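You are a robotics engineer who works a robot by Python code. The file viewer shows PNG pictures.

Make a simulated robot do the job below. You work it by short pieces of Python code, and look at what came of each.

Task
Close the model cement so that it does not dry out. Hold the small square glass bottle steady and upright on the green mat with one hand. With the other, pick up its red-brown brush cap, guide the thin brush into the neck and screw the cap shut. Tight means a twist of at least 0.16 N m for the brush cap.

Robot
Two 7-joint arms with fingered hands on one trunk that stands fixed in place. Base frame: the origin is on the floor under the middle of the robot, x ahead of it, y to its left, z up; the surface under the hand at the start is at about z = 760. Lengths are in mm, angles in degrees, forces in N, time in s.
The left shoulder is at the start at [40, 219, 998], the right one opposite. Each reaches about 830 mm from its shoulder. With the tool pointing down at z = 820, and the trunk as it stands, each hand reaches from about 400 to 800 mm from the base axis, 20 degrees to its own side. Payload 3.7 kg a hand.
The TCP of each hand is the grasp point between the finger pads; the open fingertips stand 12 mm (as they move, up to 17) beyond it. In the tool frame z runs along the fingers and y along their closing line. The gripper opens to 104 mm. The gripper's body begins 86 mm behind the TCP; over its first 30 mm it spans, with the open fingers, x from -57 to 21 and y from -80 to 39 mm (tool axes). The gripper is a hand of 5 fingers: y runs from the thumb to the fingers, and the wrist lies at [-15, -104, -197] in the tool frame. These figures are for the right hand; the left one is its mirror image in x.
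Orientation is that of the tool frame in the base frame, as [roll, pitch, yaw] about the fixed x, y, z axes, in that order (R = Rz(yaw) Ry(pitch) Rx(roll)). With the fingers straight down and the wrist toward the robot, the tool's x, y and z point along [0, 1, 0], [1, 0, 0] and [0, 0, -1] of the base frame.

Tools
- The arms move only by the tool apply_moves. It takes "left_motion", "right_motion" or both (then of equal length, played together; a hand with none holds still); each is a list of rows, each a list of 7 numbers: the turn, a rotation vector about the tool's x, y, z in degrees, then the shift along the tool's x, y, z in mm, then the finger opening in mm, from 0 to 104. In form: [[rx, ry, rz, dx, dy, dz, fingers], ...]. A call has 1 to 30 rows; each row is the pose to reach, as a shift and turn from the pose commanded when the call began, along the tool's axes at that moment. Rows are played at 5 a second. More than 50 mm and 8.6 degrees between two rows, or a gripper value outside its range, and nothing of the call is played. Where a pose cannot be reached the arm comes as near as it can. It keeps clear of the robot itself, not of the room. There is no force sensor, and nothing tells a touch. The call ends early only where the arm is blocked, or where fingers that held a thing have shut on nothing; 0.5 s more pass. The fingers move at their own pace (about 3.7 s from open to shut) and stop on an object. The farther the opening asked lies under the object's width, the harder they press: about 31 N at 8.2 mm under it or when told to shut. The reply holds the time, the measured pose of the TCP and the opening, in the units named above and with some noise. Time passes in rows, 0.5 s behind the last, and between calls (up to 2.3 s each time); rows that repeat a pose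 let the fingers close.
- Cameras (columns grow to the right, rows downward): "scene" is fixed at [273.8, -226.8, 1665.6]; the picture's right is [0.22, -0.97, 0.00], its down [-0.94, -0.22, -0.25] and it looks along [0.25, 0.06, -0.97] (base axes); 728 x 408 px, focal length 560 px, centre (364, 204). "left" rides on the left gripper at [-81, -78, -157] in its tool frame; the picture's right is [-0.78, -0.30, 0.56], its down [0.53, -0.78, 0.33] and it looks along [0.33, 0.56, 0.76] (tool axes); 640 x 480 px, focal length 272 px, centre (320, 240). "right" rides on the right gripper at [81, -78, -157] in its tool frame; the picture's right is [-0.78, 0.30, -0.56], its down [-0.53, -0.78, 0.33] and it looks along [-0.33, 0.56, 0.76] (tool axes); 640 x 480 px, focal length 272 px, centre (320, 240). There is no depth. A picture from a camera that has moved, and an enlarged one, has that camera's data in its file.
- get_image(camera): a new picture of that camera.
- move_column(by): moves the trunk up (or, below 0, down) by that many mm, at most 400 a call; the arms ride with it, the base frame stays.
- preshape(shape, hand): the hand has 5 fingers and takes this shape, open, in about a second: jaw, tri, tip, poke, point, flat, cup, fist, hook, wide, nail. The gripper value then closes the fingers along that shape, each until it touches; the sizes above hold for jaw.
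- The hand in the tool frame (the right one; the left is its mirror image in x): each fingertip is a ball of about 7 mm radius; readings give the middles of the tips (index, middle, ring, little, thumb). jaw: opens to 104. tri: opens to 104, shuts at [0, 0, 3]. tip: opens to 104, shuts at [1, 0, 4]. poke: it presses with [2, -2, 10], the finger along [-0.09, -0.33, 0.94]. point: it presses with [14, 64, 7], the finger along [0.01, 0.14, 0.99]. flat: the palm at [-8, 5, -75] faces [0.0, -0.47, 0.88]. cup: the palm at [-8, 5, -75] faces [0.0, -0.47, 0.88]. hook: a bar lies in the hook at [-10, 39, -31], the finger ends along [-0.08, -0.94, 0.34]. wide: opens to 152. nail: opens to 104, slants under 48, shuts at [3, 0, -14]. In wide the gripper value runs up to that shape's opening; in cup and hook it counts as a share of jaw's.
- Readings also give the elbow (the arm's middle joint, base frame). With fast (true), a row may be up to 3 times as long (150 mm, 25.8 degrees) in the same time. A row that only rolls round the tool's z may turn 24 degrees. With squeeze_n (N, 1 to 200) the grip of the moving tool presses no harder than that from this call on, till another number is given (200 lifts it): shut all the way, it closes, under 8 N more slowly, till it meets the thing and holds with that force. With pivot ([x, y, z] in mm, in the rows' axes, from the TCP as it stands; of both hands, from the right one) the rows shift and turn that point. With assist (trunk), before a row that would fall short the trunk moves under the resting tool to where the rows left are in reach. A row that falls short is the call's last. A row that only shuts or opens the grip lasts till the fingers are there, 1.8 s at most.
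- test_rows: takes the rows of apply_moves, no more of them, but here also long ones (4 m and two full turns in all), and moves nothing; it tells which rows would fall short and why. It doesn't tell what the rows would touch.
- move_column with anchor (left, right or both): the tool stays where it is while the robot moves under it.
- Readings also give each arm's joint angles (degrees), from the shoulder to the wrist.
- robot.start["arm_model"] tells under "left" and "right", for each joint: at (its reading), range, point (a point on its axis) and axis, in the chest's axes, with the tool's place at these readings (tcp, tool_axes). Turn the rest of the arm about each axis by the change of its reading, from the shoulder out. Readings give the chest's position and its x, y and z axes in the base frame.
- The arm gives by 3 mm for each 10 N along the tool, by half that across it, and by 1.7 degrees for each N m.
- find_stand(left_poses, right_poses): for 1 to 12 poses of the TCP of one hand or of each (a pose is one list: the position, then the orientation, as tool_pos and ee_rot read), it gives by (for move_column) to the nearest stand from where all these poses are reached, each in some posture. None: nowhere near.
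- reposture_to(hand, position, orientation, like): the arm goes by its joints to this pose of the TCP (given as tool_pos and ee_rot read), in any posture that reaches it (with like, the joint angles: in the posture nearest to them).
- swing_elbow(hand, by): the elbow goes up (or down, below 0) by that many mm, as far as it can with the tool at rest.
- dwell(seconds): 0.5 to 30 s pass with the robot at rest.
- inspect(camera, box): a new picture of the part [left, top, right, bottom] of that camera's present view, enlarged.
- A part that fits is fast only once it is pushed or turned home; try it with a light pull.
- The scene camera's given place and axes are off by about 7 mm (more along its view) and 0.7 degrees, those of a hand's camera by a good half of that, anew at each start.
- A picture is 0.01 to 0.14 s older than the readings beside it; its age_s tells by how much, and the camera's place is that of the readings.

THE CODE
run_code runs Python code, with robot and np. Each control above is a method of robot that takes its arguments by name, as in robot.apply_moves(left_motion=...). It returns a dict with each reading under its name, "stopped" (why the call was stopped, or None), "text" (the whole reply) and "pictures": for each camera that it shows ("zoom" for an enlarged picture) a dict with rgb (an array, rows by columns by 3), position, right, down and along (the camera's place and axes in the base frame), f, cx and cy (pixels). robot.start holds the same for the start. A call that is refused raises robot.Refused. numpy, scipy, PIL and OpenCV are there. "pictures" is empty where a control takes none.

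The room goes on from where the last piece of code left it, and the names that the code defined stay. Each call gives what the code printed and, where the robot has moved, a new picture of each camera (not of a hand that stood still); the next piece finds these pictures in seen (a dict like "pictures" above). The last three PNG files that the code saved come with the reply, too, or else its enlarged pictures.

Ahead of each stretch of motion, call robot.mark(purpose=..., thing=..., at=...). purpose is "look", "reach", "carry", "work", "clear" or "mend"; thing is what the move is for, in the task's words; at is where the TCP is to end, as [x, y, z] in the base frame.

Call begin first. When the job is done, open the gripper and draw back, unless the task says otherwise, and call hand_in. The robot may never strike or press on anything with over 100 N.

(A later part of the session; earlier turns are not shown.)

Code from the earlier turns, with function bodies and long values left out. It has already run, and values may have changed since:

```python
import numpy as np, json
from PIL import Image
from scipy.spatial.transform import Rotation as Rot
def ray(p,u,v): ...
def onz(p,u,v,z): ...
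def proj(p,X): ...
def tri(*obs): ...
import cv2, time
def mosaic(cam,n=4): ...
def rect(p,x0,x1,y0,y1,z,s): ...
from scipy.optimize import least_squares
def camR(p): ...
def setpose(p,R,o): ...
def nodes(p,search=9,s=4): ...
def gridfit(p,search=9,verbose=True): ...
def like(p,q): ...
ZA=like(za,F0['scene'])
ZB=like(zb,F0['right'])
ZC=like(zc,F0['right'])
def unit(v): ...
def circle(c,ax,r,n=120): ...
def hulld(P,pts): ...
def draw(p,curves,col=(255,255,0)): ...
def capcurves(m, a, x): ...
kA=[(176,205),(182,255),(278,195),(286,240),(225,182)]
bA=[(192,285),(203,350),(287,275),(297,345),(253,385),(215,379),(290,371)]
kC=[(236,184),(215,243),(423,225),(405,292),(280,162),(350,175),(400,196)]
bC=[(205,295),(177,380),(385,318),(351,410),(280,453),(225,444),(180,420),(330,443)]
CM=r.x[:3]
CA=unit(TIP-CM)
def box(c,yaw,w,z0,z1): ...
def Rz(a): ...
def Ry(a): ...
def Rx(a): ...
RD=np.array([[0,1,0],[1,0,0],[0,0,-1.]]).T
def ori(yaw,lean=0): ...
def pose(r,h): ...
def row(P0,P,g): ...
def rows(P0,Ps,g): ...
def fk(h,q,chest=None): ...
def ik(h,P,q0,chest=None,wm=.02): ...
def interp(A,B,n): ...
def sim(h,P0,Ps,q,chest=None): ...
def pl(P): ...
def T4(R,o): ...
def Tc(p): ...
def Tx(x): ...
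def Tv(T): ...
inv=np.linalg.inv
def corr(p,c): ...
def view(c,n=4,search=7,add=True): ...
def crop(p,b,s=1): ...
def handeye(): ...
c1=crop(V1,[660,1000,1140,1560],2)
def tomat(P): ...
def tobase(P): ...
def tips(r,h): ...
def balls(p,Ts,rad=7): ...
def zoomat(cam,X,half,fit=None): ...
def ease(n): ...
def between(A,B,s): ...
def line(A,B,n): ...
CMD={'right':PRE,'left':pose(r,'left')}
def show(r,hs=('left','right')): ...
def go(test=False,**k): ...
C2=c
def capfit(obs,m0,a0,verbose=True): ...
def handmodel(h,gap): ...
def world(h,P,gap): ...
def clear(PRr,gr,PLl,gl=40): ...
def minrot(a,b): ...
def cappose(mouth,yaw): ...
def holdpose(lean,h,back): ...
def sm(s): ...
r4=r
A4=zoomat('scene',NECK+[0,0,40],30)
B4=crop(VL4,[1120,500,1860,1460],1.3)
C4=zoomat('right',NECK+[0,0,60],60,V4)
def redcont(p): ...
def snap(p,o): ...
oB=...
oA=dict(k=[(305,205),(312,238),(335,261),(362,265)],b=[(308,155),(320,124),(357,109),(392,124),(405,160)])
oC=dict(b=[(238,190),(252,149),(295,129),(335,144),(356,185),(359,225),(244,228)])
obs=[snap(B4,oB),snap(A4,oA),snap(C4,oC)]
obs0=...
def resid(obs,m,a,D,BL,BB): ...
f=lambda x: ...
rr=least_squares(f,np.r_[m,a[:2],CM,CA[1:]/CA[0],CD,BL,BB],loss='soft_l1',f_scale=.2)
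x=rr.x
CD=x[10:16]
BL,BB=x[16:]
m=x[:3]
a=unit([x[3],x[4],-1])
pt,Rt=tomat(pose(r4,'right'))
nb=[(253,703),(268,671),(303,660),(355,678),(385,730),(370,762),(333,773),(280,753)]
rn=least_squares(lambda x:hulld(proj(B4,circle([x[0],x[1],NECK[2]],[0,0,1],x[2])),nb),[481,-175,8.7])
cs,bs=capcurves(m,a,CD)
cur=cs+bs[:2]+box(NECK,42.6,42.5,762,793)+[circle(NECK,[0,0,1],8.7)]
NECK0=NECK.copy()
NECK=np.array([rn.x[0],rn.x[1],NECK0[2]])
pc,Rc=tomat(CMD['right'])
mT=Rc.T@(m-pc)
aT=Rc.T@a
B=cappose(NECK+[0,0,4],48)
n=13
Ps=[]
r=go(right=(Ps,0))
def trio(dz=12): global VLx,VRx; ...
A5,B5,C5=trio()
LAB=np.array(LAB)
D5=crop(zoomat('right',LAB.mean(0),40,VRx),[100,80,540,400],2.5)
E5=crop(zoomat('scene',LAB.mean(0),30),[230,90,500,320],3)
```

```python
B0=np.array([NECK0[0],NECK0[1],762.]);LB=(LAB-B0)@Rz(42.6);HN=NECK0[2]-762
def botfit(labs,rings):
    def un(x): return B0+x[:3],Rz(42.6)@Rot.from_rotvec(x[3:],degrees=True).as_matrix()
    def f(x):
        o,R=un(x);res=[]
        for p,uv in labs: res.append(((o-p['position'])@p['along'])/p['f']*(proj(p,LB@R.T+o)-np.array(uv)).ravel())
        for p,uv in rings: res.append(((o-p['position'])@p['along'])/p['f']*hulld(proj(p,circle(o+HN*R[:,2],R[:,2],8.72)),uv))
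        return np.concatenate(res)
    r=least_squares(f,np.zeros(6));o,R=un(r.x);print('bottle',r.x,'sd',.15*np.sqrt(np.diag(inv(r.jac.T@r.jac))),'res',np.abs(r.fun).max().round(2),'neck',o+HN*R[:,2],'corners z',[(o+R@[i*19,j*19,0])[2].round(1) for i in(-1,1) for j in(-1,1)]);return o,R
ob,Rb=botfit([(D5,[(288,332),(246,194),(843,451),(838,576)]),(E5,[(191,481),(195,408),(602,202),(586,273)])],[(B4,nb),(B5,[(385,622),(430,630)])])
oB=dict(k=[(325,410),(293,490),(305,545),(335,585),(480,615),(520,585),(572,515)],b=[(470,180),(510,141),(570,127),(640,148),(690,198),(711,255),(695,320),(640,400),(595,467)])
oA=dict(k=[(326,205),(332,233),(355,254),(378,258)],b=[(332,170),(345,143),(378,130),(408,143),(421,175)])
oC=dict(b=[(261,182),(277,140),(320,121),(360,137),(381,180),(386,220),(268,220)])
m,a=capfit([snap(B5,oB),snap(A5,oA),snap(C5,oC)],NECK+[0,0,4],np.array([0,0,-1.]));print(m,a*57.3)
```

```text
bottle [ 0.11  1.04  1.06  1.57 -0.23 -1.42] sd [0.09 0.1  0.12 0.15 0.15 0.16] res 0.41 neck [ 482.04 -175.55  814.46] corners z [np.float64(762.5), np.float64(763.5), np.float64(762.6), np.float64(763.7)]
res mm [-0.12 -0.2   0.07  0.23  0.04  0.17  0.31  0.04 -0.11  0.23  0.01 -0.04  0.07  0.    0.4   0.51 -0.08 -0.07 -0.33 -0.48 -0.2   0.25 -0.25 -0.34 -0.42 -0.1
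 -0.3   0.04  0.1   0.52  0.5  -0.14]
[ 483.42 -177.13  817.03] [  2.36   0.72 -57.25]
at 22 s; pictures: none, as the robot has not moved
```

```python
pc,Rc=tomat(CMD['right']);mT=Rc.T@(m-pc);aT=Rc.T@a;print(mT,aT)
NECK=np.array([481.6,-174.9,NECK0[2]])
B=tobase(cappose(NECK+[0,0,1.0],48))
Lc=CMD['left'];dR=Rot.from_rotvec(Rz(42.6)@[-1.3,0,0],degrees=True).as_matrix()
L1=(Lc[0]+[0,0,-2.2],dR@Lc[1])
robot.mark(purpose='carry',thing='brush cap onto the neck',at=[float(v) for v in B[0]])
r=go(right=(line(CMD['right'],B,3),0),left=(line(Lc,L1,3),0));r6=r
def labviews():
    return crop(zoomat('right',LAB.mean(0),40,VRx),[100,80,540,400],2),crop(zoomat('scene',LAB.mean(0),30),[230,90,500,320],3)
def autocap(views,m,a,verbose=True):
    conts=[]
    for p in views:
        c=redcont(p);h=cv2.convexHull(c.astype(np.float32))
        c=c[::max(1,len(c)//150)];c=np.array([q for q in c if abs(cv2.pointPolygonTest(h,(float(q[0]),float(q[1])),True))<.5*p['f']/((m-p['position'])@p['along'])]);conts.append(c)
    for tol in (3,1.2,.6,.5):
        obs=[];cs,bs=capcurves(m,a,CD)
        for p,c in zip(views,conts):
            s=((m-p['position'])@p['along'])/p['f'];dk=s*hulld(proj(p,np.vstack(cs)),c);db=s*hulld(proj(p,np.vstack(bs)),c);o={}
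            k=(dk<db)&(np.abs(dk)<tol);b=(dk>=db)&(np.abs(db)<tol)
            if k.any(): o['k']=c[k]
            if b.any(): o['b']=c[b]
            obs.append((p,o))
        m,a=capfit(obs,m,a,False)
    if verbose: print('cap mouth',m,'rel neck',m-NECK,'axis deg',a[:2]*57.3,'pts',[{k:len(v) for k,v in o.items()} for p,o in obs],'res',np.abs(resid(obs,m,a,CD,BL,BB)).mean().round(2))
    return m,a
def side(*ims):
    H=max(i.shape[0] for i in ims);return np.hstack([np.pad(i,((0,H-i.shape[0]),(0,0),(0,0))) for i in ims])
def capdraw(p,m,a): cs,bs=capcurves(m,a,CD);return draw(p,[cs[1],cs[2],bs[1],circle(NECK,[0,0,1],8.72)])
print('prev');autocap([A5,B5,C5],m,a)
A6,B6,C6=trio();m,a=autocap([A6,B6,C6],NECK+[0,0,1],np.array([0,0,-1.]))
D6,E6=labviews()
Image.fromarray(capdraw(B6,m,a)).save('a.png');Image.fromarray(D6['rgb']).save('b.png');Image.fromarray(E6['rgb']).save('c.png')
```

```text
[-18.69  -0.26  28.  ] [-0.64  0.    0.77]
t 22.9 stopped None
left [ 483.1 -171.8  786.9] err [ 0.16 -0.3   4.07] rot err [-0.02 -0.23 -0.09] gap 33.8 
  tips [[-9.1, 23.9, 4.8], [9.0, 26.5, 3.7], [25.1, -3.9, -66.6], [36.5, -6.4, -71.2], [-0.9, -23.4, 2.3]] 
  q [54.9, -1.0, -43.9, 64.0, 84.4, -67.3, 8.6] elbow [310.4, 200.3, 827.6]
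right [ 482.4 -178.6  847.5] err [ 0.83 -1.55 -0.08] rot err [ 0.16 -0.02 -0.06] gap 14.1 
  tips [[2.5, 13.9, 3.8], [-8.2, -1.6, -59.5], [-24.7, -4.1, -65.4], [-36.9, -4.8, -71.6], [1.7, -15.0, 3.3]] 
  q [75.5, 52.0, -68.5, 80.9, 126.0, -73.9, -11.1] elbow [243.1, -460.2, 952.1]
prev
cap mouth [ 483.51 -177.14  816.96] rel neck [ 1.91 -2.24  3.55] axis deg [2.46 0.66] pts [{'k': 50, 'b': 66}, {'k': 46, 'b': 40}, {'k': 4, 'b': 105}] res 0.19
66 nodes; med res 0.03 dpos [-1.1   0.18 -1.06] drot [-0.09  0.02  0.07]
112 nodes; med res 0.03 dpos [-0.25  0.07 -0.67] drot [ 0.03  0.04 -0.06]
cap mouth [ 481.51 -174.38  815.14] rel neck [-0.09  0.52  1.73] axis deg [-0.15  0.17] pts [{'k': 51, 'b': 62}, {'k': 46, 'b': 40}, {'k': 3, 'b': 97}] res 0.17
at 23 s; pictures: scene, right, a.png, b.png, c.png
```

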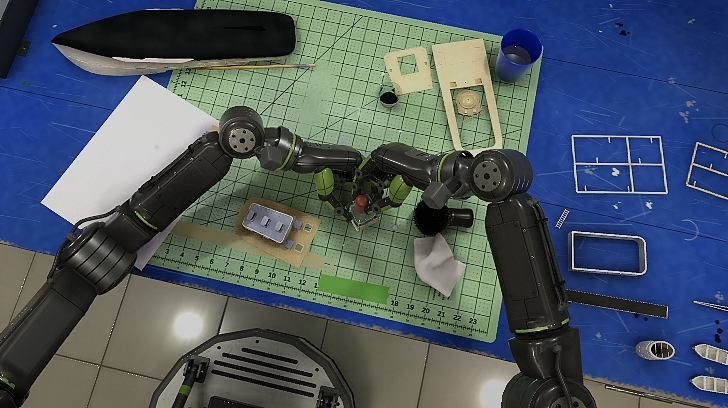

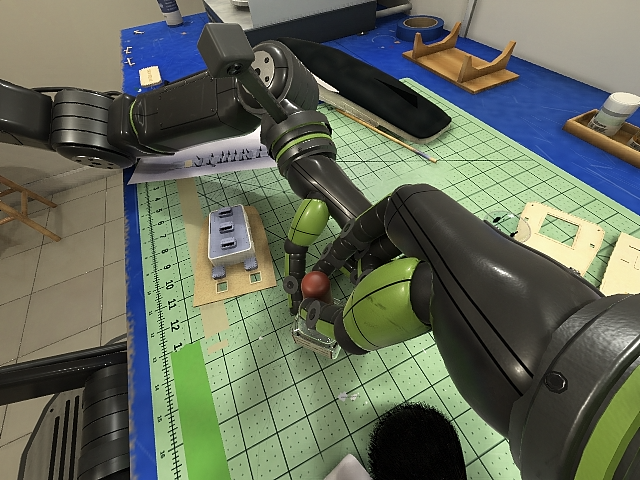

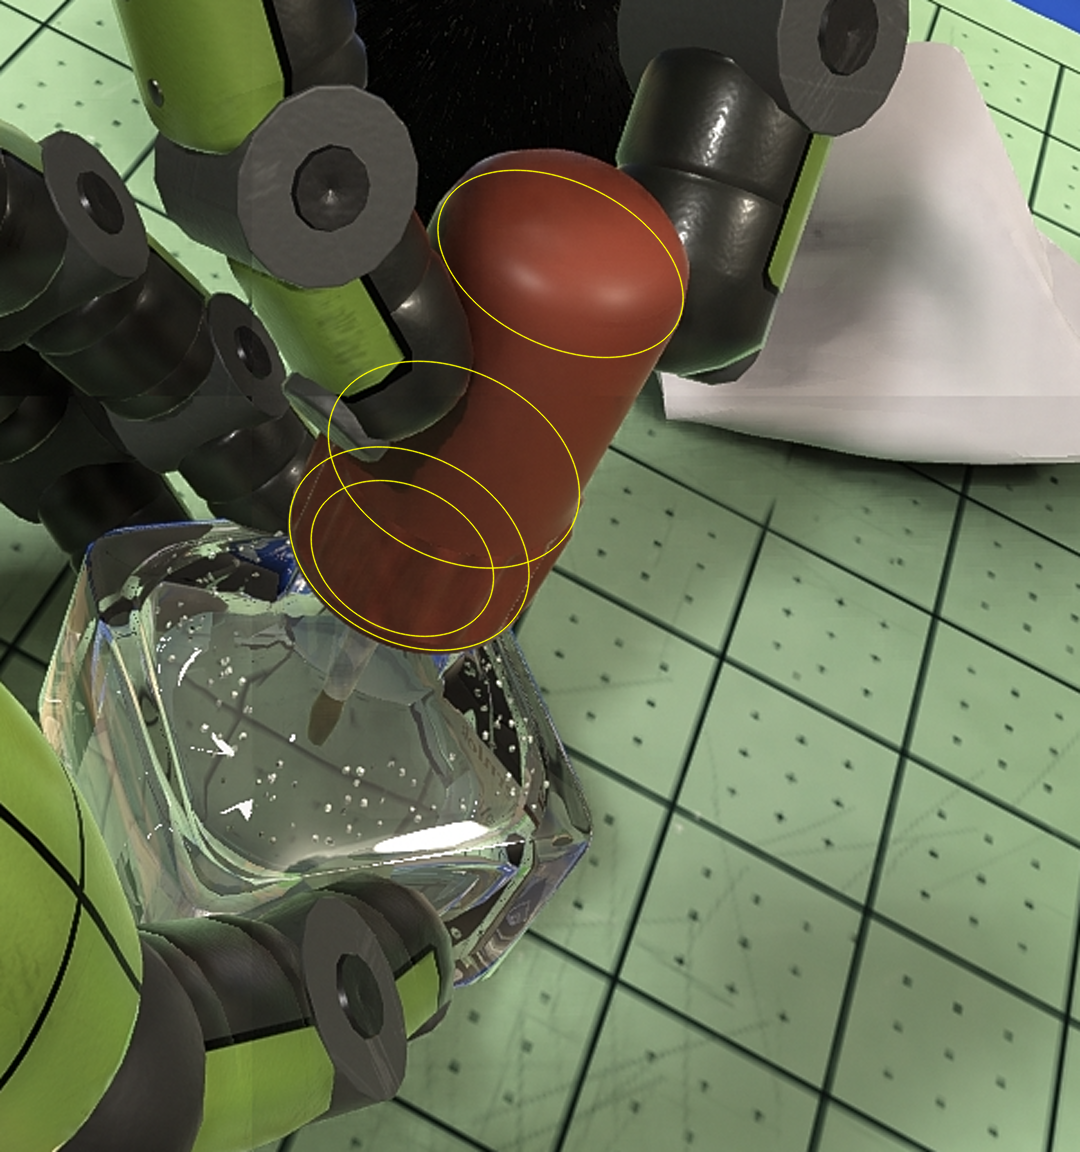

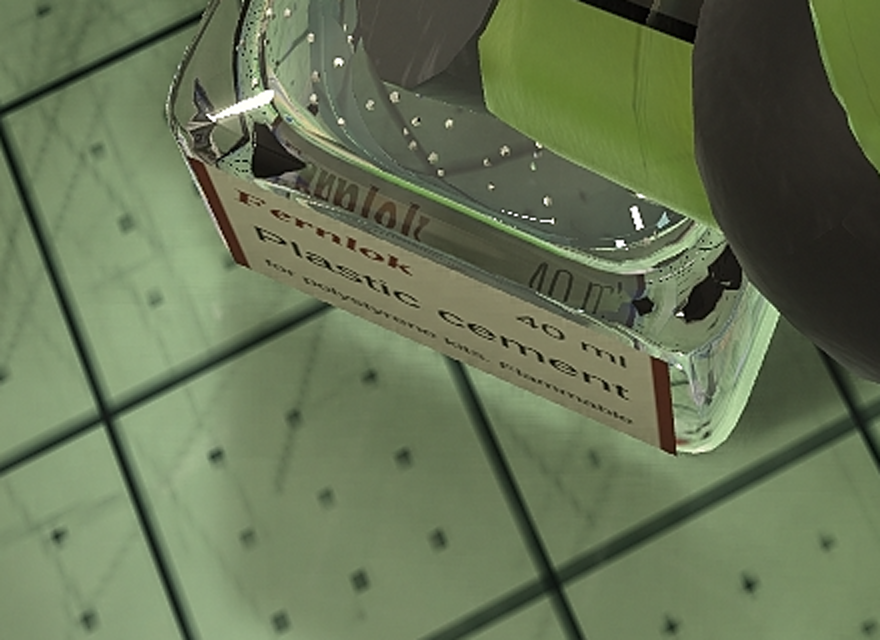

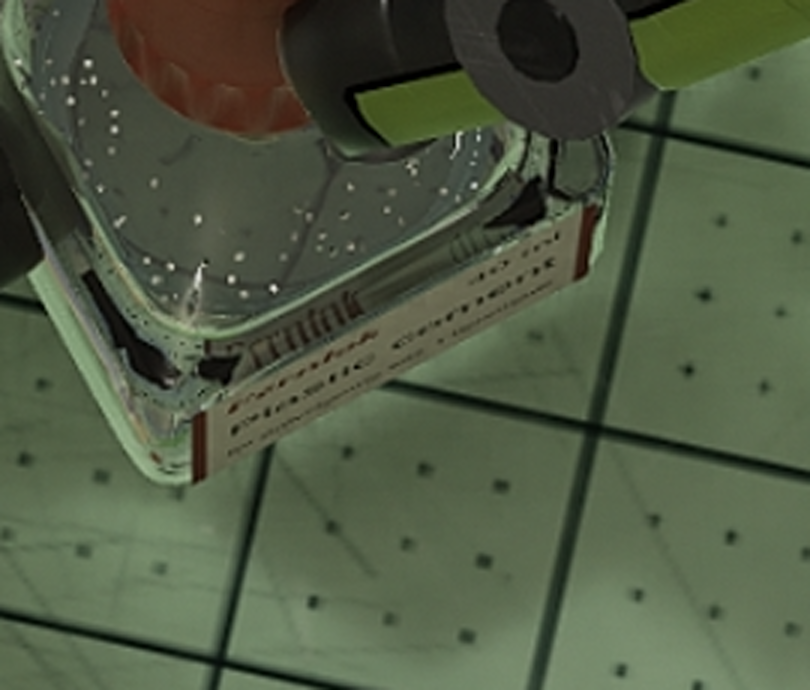

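```python
ob,Rb=botfit([(D6,[(235,262),(189,158),(668,361),(677,456)]),(E6,[(193,484),(192,415),(598,205),(588,274)])],[(like(B4,VLx),nb)])
NECK=np.r_[(ob+HN*Rb[:,2])[:2],NECK0[2]]
pc,Rc=tomat(CMD['right']);mT=Rc.T@(m-pc);aT=Rc.T@a;print(mT,aT)
assert np.linalg.norm((NECK-m)[:2])<1.2
Ps=[tobase(cappose(NECK+[0,0,z],48)) for z in (1,-.5,-2.5,-4.5,-6,-7)]
robot.mark(purpose='carry',thing='brush cap onto the neck',at=[float(v) for v in Ps[-1][0]])
r=go(right=(Ps,0));r7=r
A7,B7,C7=trio(5);m,a=autocap([A7,B7,C7],NECK+[0,0,-6],np.array([0,0,-1.]))
Image.fromarray(capdraw(B7,m,a)).save('a.png')
```

```text
bottle [ 0.07  0.92  0.18  0.38 -0.07 -1.13] sd [0.09 0.1  0.12 0.16 0.15 0.16] res 0.38 neck [ 481.39 -174.77  813.6 ] corners z [np.float64(762.0), np.float64(762.3), np.float64(762.1), np.float64(762.3)]
[-17.91   0.06  27.71] [-0.64  0.    0.77]
t 24.2 stopped None
left [ 482.8 -171.6  786.8] err [-0.14 -0.1   3.97] rot err [-0.02 -0.23 -0.09] gap 33.8 
  tips [[-9.1, 23.9, 4.8], [9.0, 26.5, 3.7], [25.1, -3.9, -66.6], [36.5, -6.4, -71.2], [-0.9, -23.4, 2.3]] 
  q [54.8, -1.0, -43.9, 64.0, 84.3, -67.3, 8.5] elbow [305.7, 200.3, 825.3]
right [ 481.6 -177.8  843.9] err [ 0.24 -0.45  5.03] rot err [ 0.35 -0.3  -0.22] gap 14.6 
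  tips [[4.2, 13.6, 4.5], [-8.2, -1.6, -59.5], [-24.7, -4.1, -65.4], [-36.9, -4.8, -71.6], [3.6, -16.8, 2.6]] 
  q [75.0, 52.1, -68.4, 81.1, 125.8, -73.5, -11.5] elbow [245.8, -457.5, 947.5]
67 nodes; med res 0.03 dpos [-1.1   0.16 -1.08] drot [-0.09  0.02  0.07]
112 nodes; med res 0.03 dpos [ 0.3   0.65 -0.63] drot [-0.03 -0.   -0.  ]
cap mouth [ 479.99 -173.9   814.  ] rel neck [-1.4   0.87  0.58] axis deg [ 0.55 -0.36] pts [{'k': 46, 'b': 63}, {'k': 44, 'b': 41}, {'b': 108}] res 0.16
at 24 s; pictures: scene, right, a.png
```

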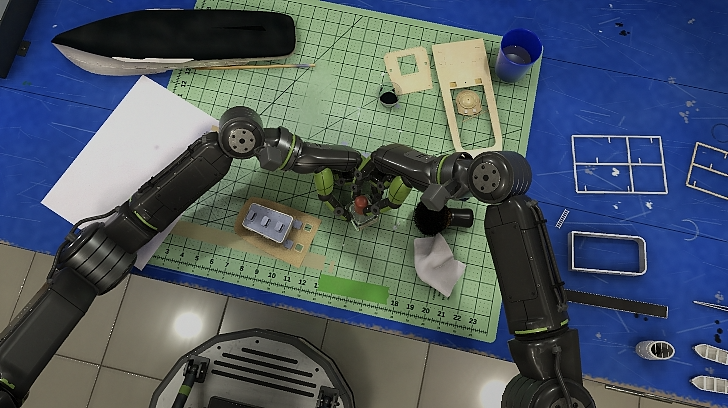

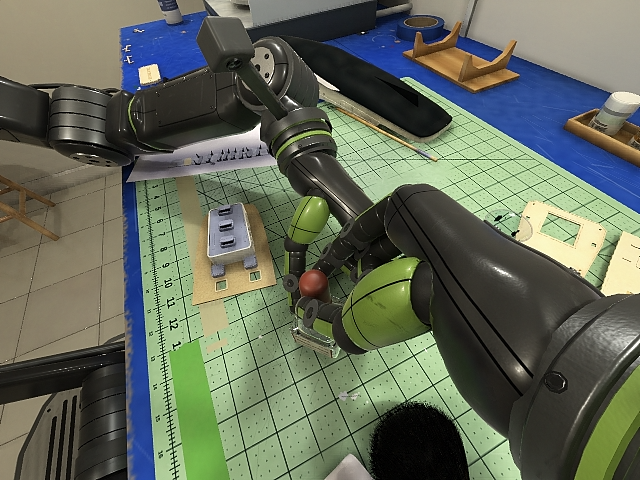

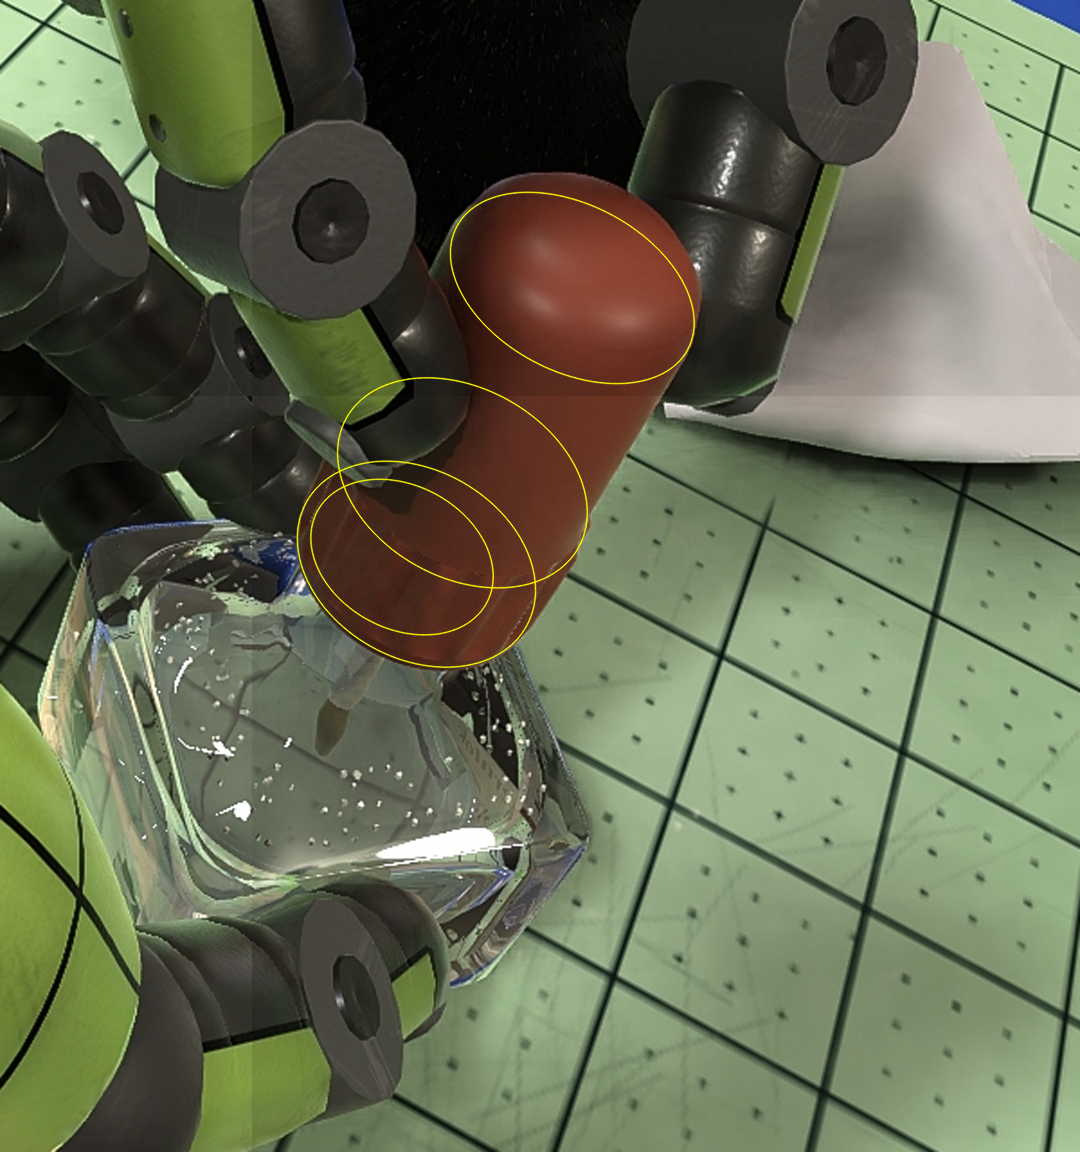

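```python
Ps=[tobase(cappose(NECK+d,48)) for d in ([0,0,-4.5],[.2,-.1,-2],[.6,-.5,-1.0])]
robot.mark(purpose='mend',thing='brush cap onto the neck',at=[float(v) for v in Ps[-1][0]])
r=go(right=(Ps,0));r8=r
A8,B8,C8=trio(5);m,a=autocap([A8,B8,C8],m,a)
Image.fromarray(capdraw(B8,m,a)).save('a.png');Image.fromarray(capdraw(crop(A8,[230,60,500,360],3),m,a)).save('b.png')
```

```text
t 25.2 stopped None
left [ 482.9 -171.8  786.9] err [-0.04 -0.3   4.07] rot err [-0.2  -0.12 -0.11] gap 34.0 
  tips [[-9.1, 23.9, 4.8], [9.0, 26.5, 3.7], [25.1, -3.9, -66.6], [36.5, -6.4, -71.2], [-0.9, -23.4, 2.3]] 
  q [54.9, -1.0, -43.9, 64.0, 84.3, -67.3, 8.6] elbow [305.7, 200.3, 825.3]
right [ 482.  -177.   845.8] err [0.04 0.84 0.93] rot err [ 0.26  0.05 -0.17] gap 14.4 
  tips [[2.8, 13.5, 4.4], [-8.2, -1.6, -59.5], [-24.7, -4.1, -65.4], [-36.9, -4.8, -71.6], [2.7, -15.6, 2.9]] 
  q [76.6, 52.4, -70.5, 81.2, 126.9, -73.0, -11.6] elbow [244.8, -460.6, 954.6]
66 nodes; med res 0.03 dpos [-1.11  0.24 -1.01] drot [-0.1   0.02  0.07]
112 nodes; med res 0.03 dpos [-0.34  0.36 -1.05] drot [-0.05  0.1  -0.03]
cap mouth [ 480.2  -174.27  814.15] rel neck [-1.19  0.5   0.73] axis deg [ 0.13 -0.12] pts [{'k': 48, 'b': 70}, {'k': 46, 'b': 40}, {'b': 104}] res 0.18
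at 25 s; pictures: scene, a.png, b.png
```

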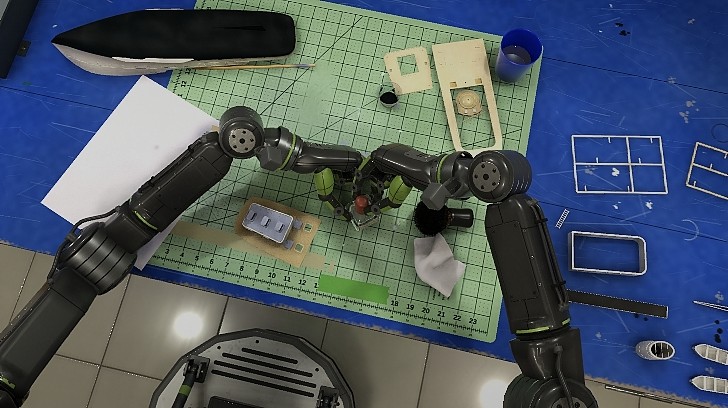

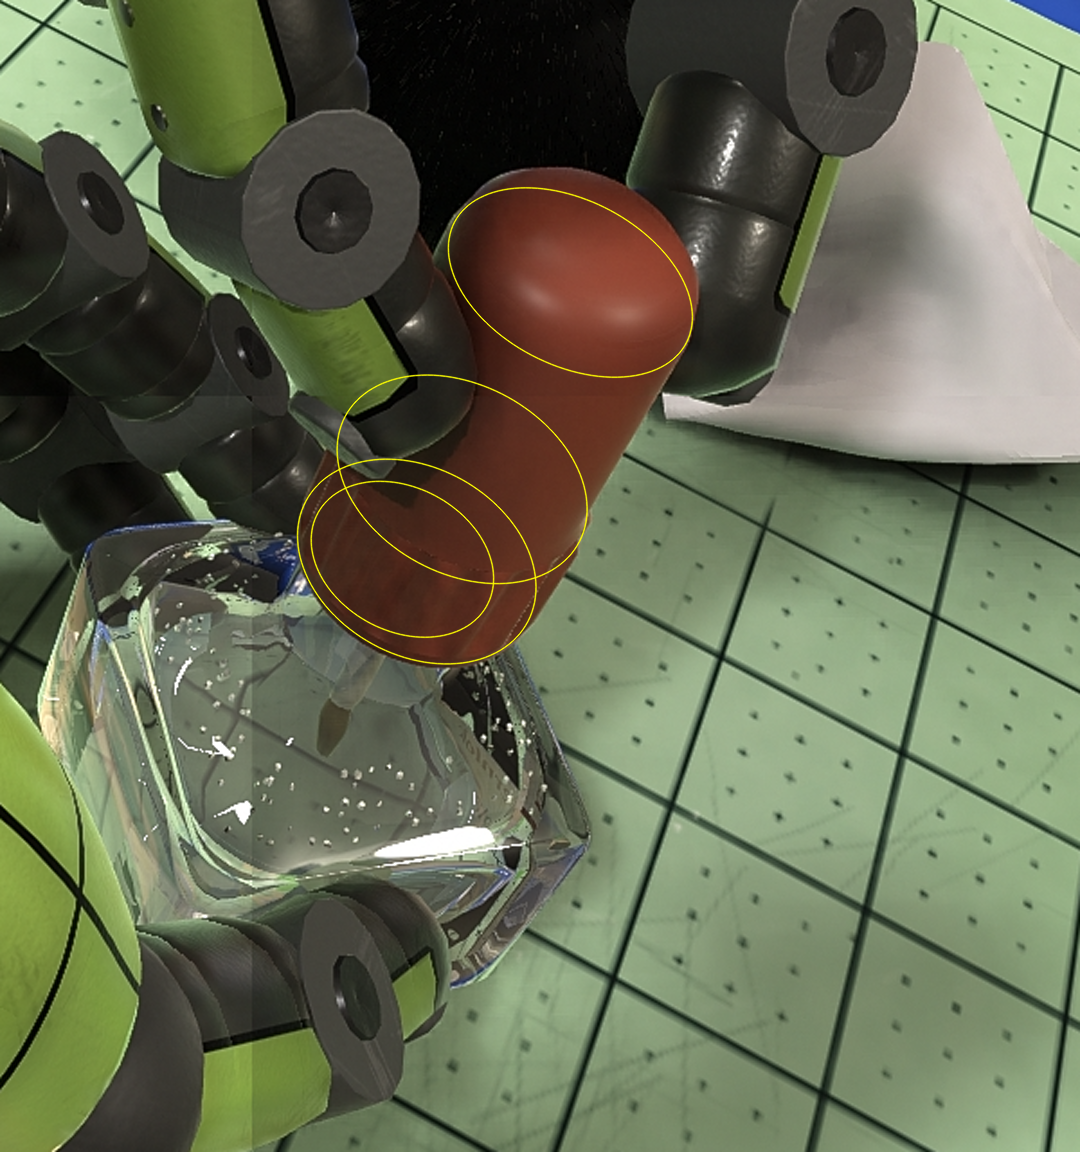

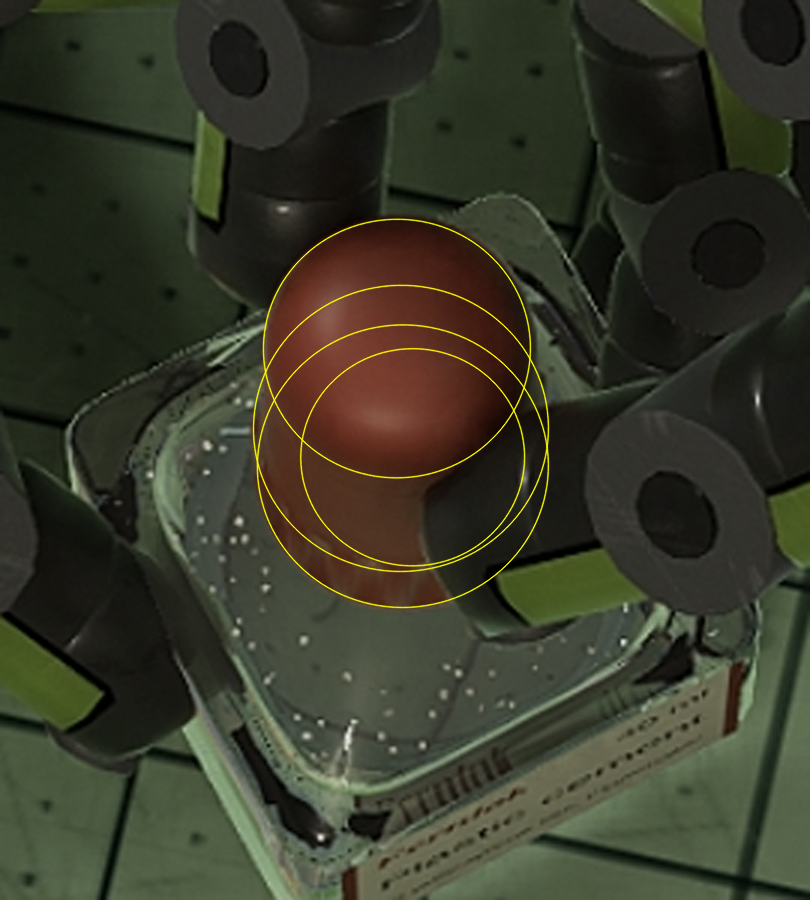

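```python
Ps=[tobase(cappose(NECK+d,48)) for d in ([1.0,-.7,-.3],[1.6,-.9,-.3],[2.0,-1.0,-.7],[2.1,-1.0,-1.5])]
robot.mark(purpose='mend',thing='brush cap onto the neck',at=[float(v) for v in Ps[-1][0]])
r=go(right=(Ps,0));r9=r
A8,B8,C8=trio(5);m,a=autocap([A8,B8,C8],m,a)
Image.fromarray(capdraw(B8,m,a)).save('a.png')
```

```text
t 26.4 stopped None
left [ 482.9 -172.   787.2] err [-0.04 -0.5   4.37] rot err [-0.2  -0.12 -0.11] gap 34.0 
  tips [[-9.1, 23.9, 4.8], [9.0, 26.5, 3.7], [25.1, -3.9, -66.6], [36.5, -6.4, -71.2], [-0.4, -24.4, 1.4]] 
  q [54.9, -1.0, -43.9, 64.0, 84.4, -67.3, 8.6] elbow [305.7, 200.3, 825.3]
right [ 483.6 -179.   843.4] err [ 0.14 -0.66 -0.97] rot err [ 0.03  0.26 -0.01] gap 13.9 
  tips [[2.8, 13.5, 4.4], [-8.2, -1.6, -59.5], [-24.7, -4.1, -65.4], [-36.9, -4.8, -71.6], [2.5, -16.0, 2.7]] 
  q [76.6, 52.0, -70.6, 80.5, 126.7, -73.3, -11.9] elbow [246.6, -460.2, 956.7]
65 nodes; med res 0.04 dpos [-1.08  0.22 -1.1 ] drot [-0.1   0.02  0.07]
113 nodes; med res 0.03 dpos [ 1.01 -0.49 -0.48] drot [-0.08  0.06 -0.07]
cap mouth [ 481.58 -175.08  811.48] rel neck [ 0.19 -0.31 -1.94] axis deg [-1.5   0.05] pts [{'k': 47, 'b': 67}, {'k': 47, 'b': 40}, {'k': 1, 'b': 108}] res 0.18
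at 27 s; pictures: scene, a.png
```

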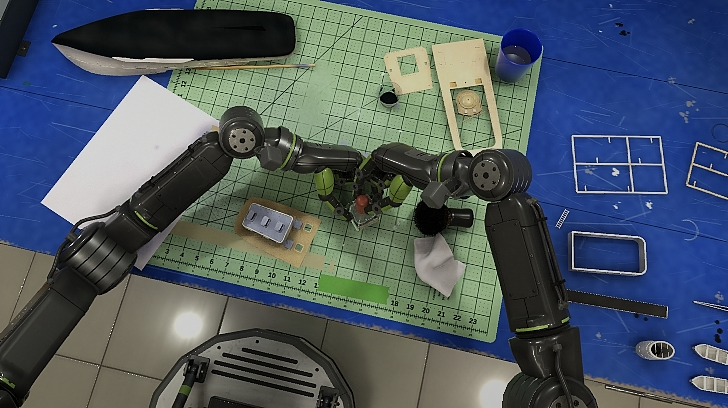

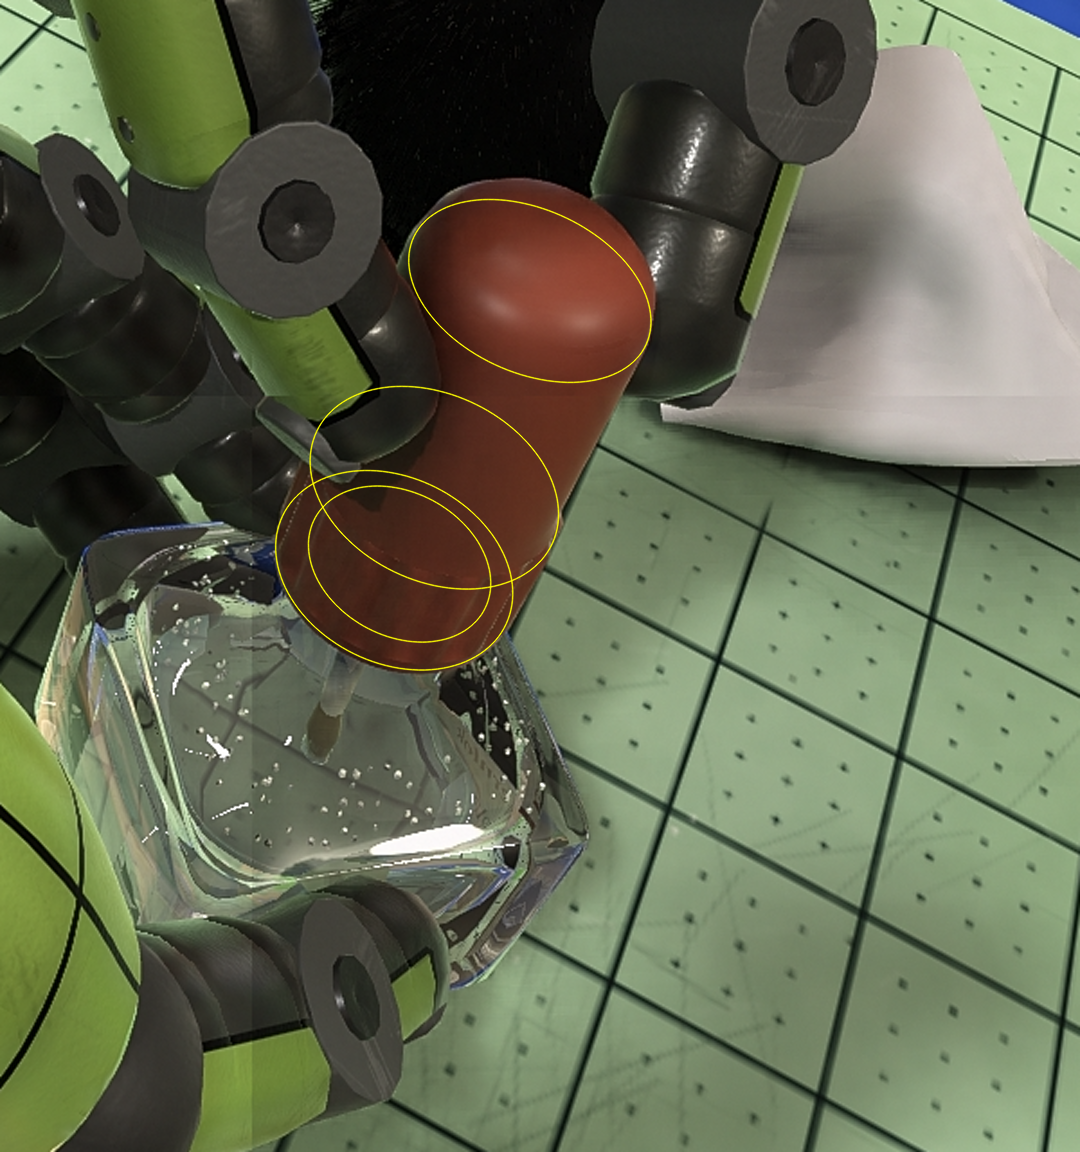

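```python
Ps=[tobase(cappose(NECK+d,48)) for d in ([1.6,-.8,-2.3],[1.2,-.7,-3.8],[1.2,-.7,-5.5],[1.2,-.7,-7],[1.2,-.7,-8])]
robot.mark(purpose='carry',thing='brush cap onto the neck',at=[float(v) for v in Ps[-1][0]])
r=go(right=(Ps,0));r10=r
A8,B8,C8=trio(5);m,a=autocap([A8,B8,C8],m-[0,0,3],a);m,a=autocap([A8,B8,C8],m,a)
Image.fromarray(capdraw(B8,m,a)).save('a.png')
```

```text
t 28.0 stopped None
left [ 482.8 -172.   787.3] err [-0.14 -0.5   4.47] rot err [-0.2  -0.12 -0.11] gap 34.0 
  tips [[-9.1, 23.9, 4.8], [9.0, 26.5, 3.7], [25.1, -3.9, -66.6], [36.5, -6.4, -71.2], [-0.4, -24.4, 1.4]] 
  q [54.9, -1.0, -43.9, 64.2, 84.4, -67.3, 8.7] elbow [305.7, 200.3, 825.3]
right [ 483.3 -178.4  838. ] err [ 0.74 -0.35  0.13] rot err [ 0.07 -0.04 -0.2 ] gap 14.5 
  tips [[2.8, 13.5, 4.4], [-8.2, -1.6, -59.5], [-24.7, -4.1, -65.4], [-36.9, -4.8, -71.6], [2.6, -16.1, 3.2]] 
  q [75.8, 52.3, -70.5, 80.9, 126.6, -72.7, -12.3] elbow [243.4, -456.8, 952.6]
66 nodes; med res 0.03 dpos [-1.05  0.22 -1.02] drot [-0.09  0.03  0.07]
115 nodes; med res 0.04 dpos [0.17 0.21 0.25] drot [-0.11  0.11 -0.07]
cap mouth [ 481.38 -174.96  806.8 ] rel neck [-0.01 -0.19 -6.62] axis deg [-0.13  0.24] pts [{'k': 50, 'b': 70}, {'k': 44, 'b': 40}, {'k': 2, 'b': 108}] res 0.18
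cap mouth [ 481.38 -174.96  806.8 ] rel neck [-0.01 -0.19 -6.62] axis deg [-0.13  0.24] pts [{'k': 50, 'b': 70}, {'k': 44, 'b': 40}, {'k': 2, 'b': 108}] res 0.18
at 28 s; pictures: scene, right, a.png
```

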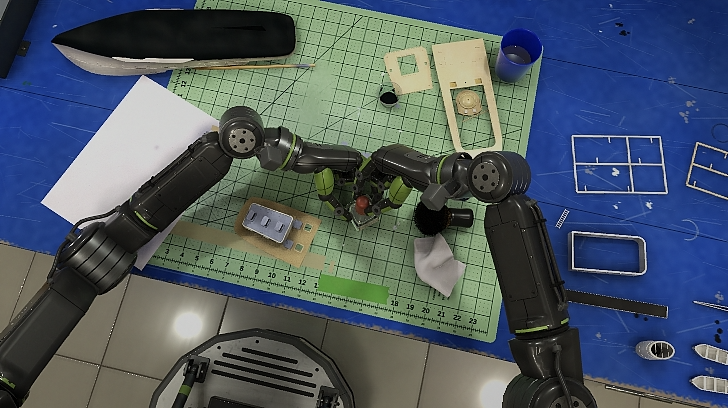

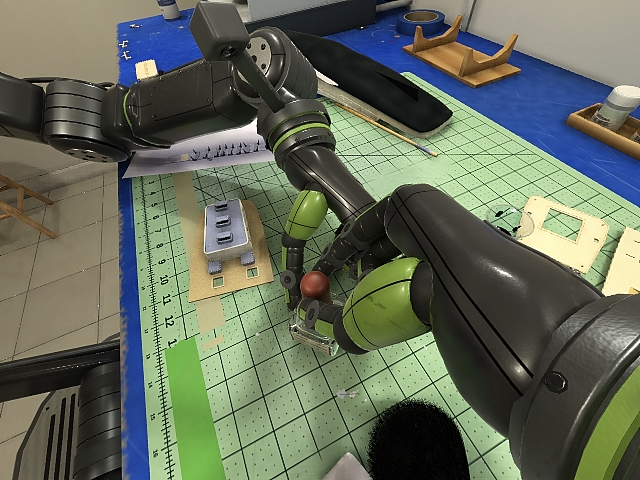

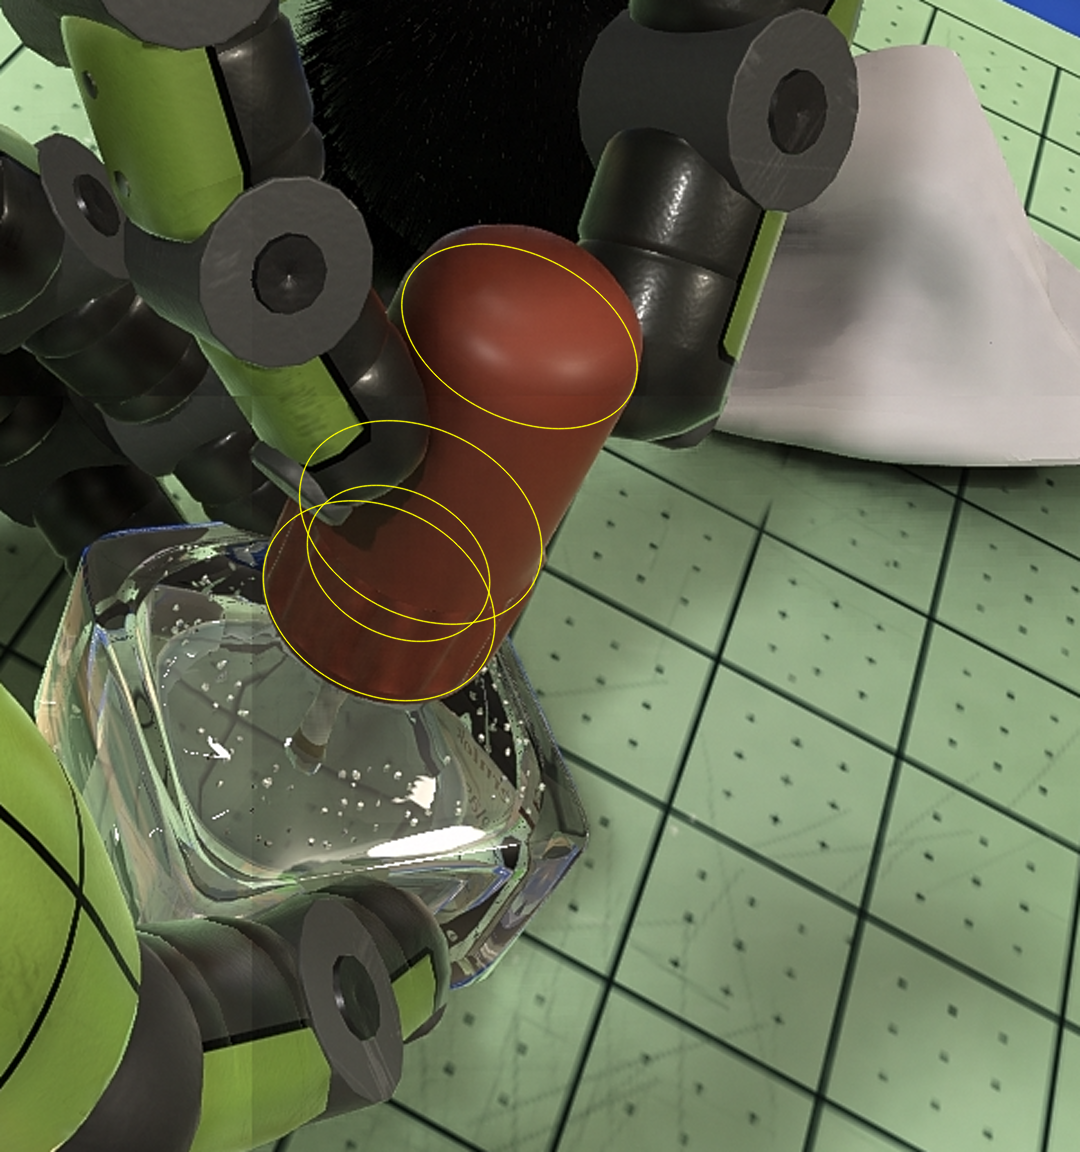

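```python
def stroke(P0,axis_pt,ang,dz,n,fix=(0,0,0),dz0=0):
    out=[]
    for s in ease(n):
        R=Rz(-ang*s);c=np.array([axis_pt[0],axis_pt[1],0]);w=min(1,s*4)
        out.append((c+R@(P0[0]+np.array(fix)*w-c)+[0,0,-dz*s-dz0*min(1,s*10)],R@P0[1]))
    return out
P0=tomat(CMD['right']);Lm=tomat(pose(r,'left'))
Ps=stroke(P0,m,112,1.0,19,fix=(.3,-.15,0),dz0=1.2)
print([clear(P,15,Lm,34) for P in Ps[::3]])
Ps=[tobase(P) for P in Ps]
t=go(test=True,right=(Ps,0))
if 'every row is in reach' in t:
    robot.mark(purpose='work',thing='screw the brush cap shut',at=[float(v) for v in Ps[-1][0]])
    r=go(right=(Ps,0));r11=r
    A9,B9,C9=trio(5);m,a=autocap([A9,B9,C9],m-[0,0,1],a)
    Image.fromarray(capdraw(B9,m,a)).save('a.png');Image.fromarray(A9['rgb']).save('b.png')
```

```text
[(np.float64(11.0), 8, 5), (np.float64(12.0), 4, 5), (np.float64(13.0), 4, 5), (np.float64(17.0), 3, 4), (np.float64(18.0), 3, 4), (np.float64(19.0), 3, 4), (np.float64(21.0), 3, 4)]
every row is in reach
right fingertips at the last pose, as now bent (base frame): [[484.0, -187.0, 834.0], [433.0, -196.0, 875.0], [418.0, -201.0, 870.0], [405.0, -206.0, 867.0], [470.0, -162.0, 835.0]]
t 32.2 stopped None
left [ 482.8 -172.1  787.4] err [-0.14 -0.6   4.57] rot err [-0.11 -0.04  0.04] gap 33.1 
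  tips [[-9.1, 23.5, 4.1], [9.0, 26.5, 3.7], [25.1, -3.9, -66.6], [36.5, -6.4, -71.2], [0.1, -24.7, 2.5]] 
  q [55.0, -1.1, -43.9, 63.7, 84.4, -67.4, 8.6] elbow [308.2, 197.4, 825.9]
right [ 473.5 -178.5  836.8] err [-0.32 -0.52  1.13] rot err [ 0.18 -0.31  0.26] gap 14.5 
  tips [[2.8, 13.5, 4.4], [-8.2, -1.6, -59.5], [-24.7, -4.1, -65.4], [-36.9, -4.8, -71.6], [2.6, -16.1, 3.2]] 
  q [76.1, 46.2, -78.7, 134.3, 31.7, -110.2, 150.8] elbow [267.2, -434.6, 946.1]
59 nodes; med res 0.04 dpos [-1.12  0.22 -1.07] drot [-0.1   0.02  0.07]
103 nodes; med res 0.04 dpos [-0.7   0.45 -0.64] drot [-0.04  0.04 -0.05]
cap mouth [ 481.11 -174.75  805.51] rel neck [-0.29  0.02 -7.91] axis deg [-0.14  0.05] pts [{'k': 11, 'b': 84}, {'k': 40, 'b': 42}, {'b': 99}] res 0.15
at 32 s; pictures: scene, right, a.png, b.png
```

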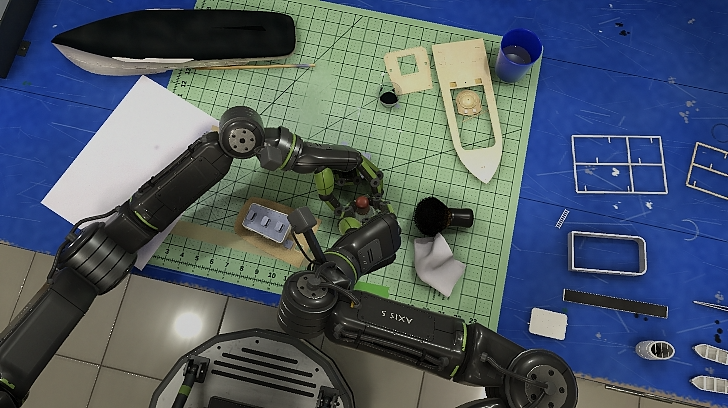

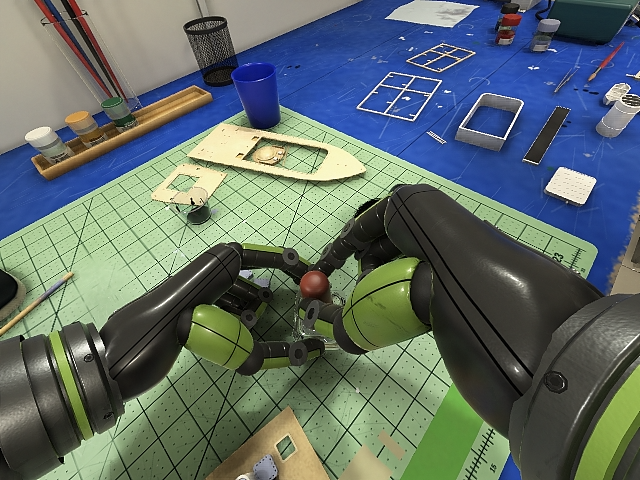

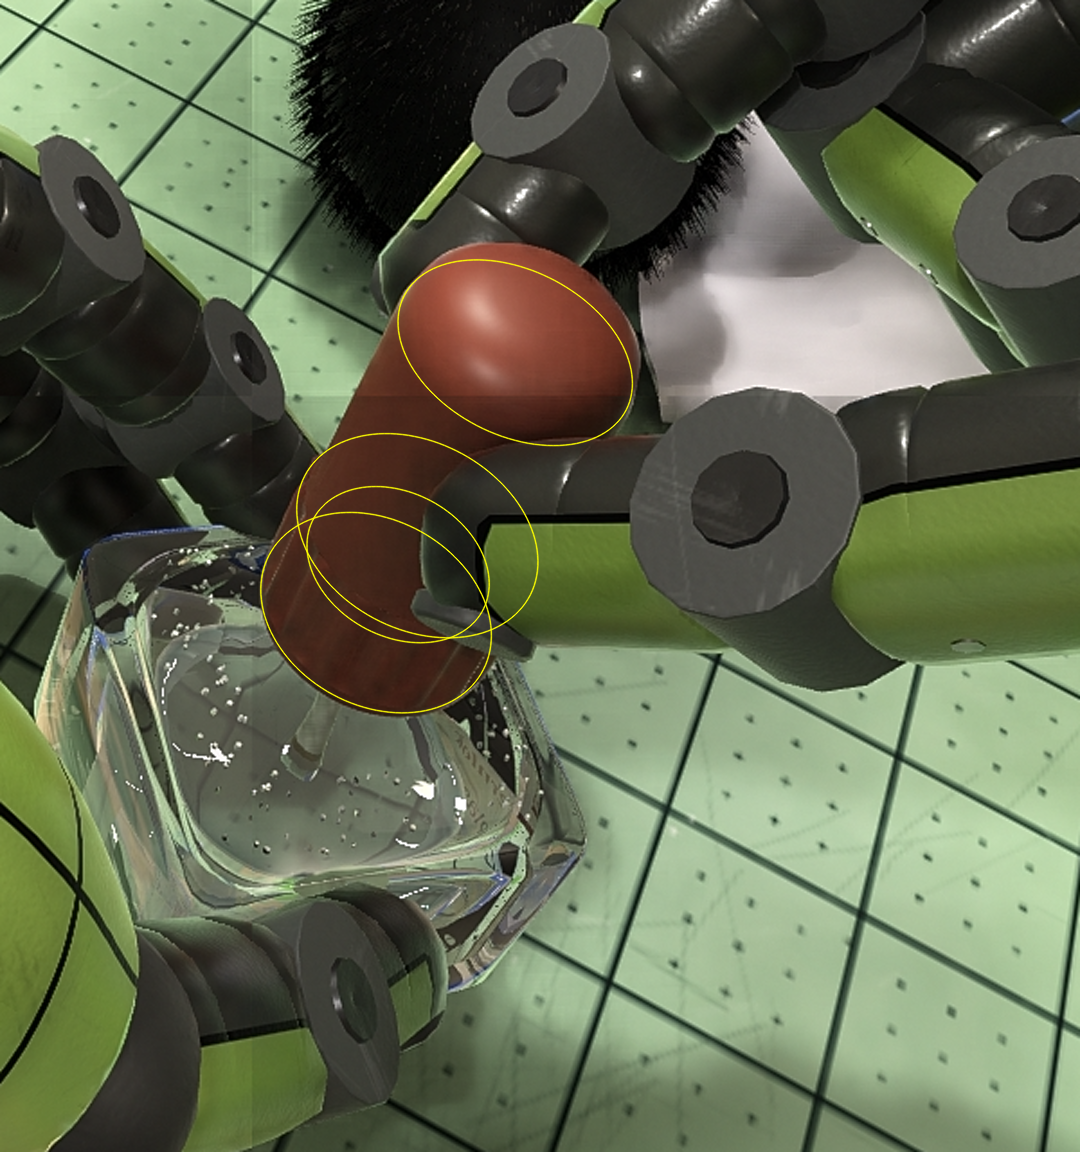

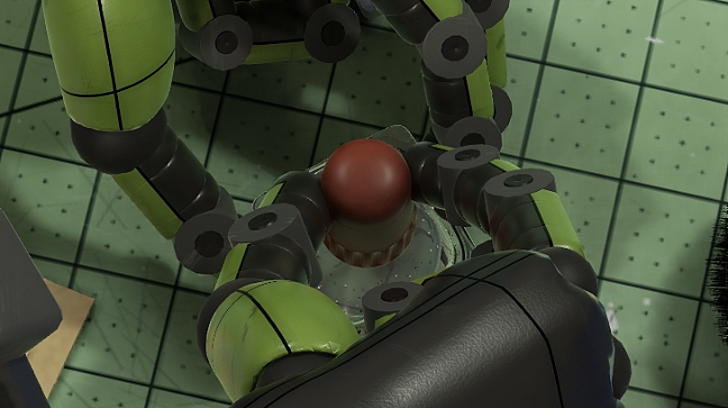

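```python
VL11=VLx;AX=np.array([481.2,-174.8]);m11=m.copy()
PC=np.array([.7,-.4,3.5])
def vpose(yaw,z,lean=0): R=ori(yaw,lean);return (np.r_[AX,z]-R@PC,R)
P0=tomat(CMD['right']);y0=np.degrees(np.arctan2(P0[1][1,1],P0[1][0,1]));Rl=Rz(-y0)@P0[1];c0=P0[0]+P0[1]@PC;print(y0,c0)
Y1=150;ZG=m[2]+30;n=29
Ps=[(P0[0]+[0,0,1],P0[1])]
w=np.r_[.45,.8,np.ones(n-4),.8,.45];ss=np.cumsum(w)/w.sum()
for s in ss:
    R=Rz(y0+(Y1-y0)*s)@between((c0,Rl),(c0,RD),s)[1];c=c0+[0,0,1]+(np.r_[AX,ZG]-c0-[0,0,1])*sm(s*4)
    Ps.append((c-R@PC,R))
print(max(np.degrees(Rot.from_matrix(A[1].T@B[1]).magnitude()) for A,B in zip(Ps,Ps[1:])))
print([int(clear(P,33,Lm,34)[0]) for P in Ps])
Pb=[tobase(P) for P in Ps]
t=go(test=True,right=(Pb,33))
S2_=stroke(Ps[-1],AX,165,1.6,14);print([int(clear(P,15,Lm,34)[0]) for P in S2_])
t2=go(test=True,right=(Pb[2::3]+[tobase(P) for P in S2_],33))
```

```text
-63.89906530859753 [ 479.09 -176.31  833.73]
7.913408696939495
[19, 19, 17, 15, 14, 13, 12, 11, 10, 10, 9, 9, 10, 12, 12, 14, 14, 13, 12, 11, 12, 10, 11, 12, 14, 16, 15, 13, 13, 12]
right hand would fall short: row 25, 26, 27, 28, 29, 30 (row 25: joint 6, 7 at its end (1 is at the shoulder); short by 1.0 mm and 162.0 degrees; another posture of the arm reaches the last pose; with assist the robot looks for a place from which the rows are in reach)
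right fingertips at the last pose, as now bent (base frame): [[465.0, -170.0, 835.0], [484.0, -167.0, 898.0], [494.0, -154.0, 904.0], [501.0, -144.0, 910.0], [490.0, -185.0, 836.0]]
[18, 19, 20, 20, 20, 19, 18, 20, 20, 18, 16, 15, 15, 16]
right hand would fall short: row 9, 10, 11, 12, 13, 14 (row 9: joint 6, 7 at its end (1 is at the shoulder); short by 2.0 mm and 143.0 degrees; another posture of the arm reaches the last pose; with assist the robot looks for a place from which the rows are in reach)
right fingertips at the last pose, as now bent (base frame): [[492.0, -176.0, 833.0], [474.0, -184.0, 896.0], [468.0, -199.0, 902.0], [464.0, -210.0, 908.0], [464.0, -169.0, 834.0]]
at 32 s; pictures: scene
```

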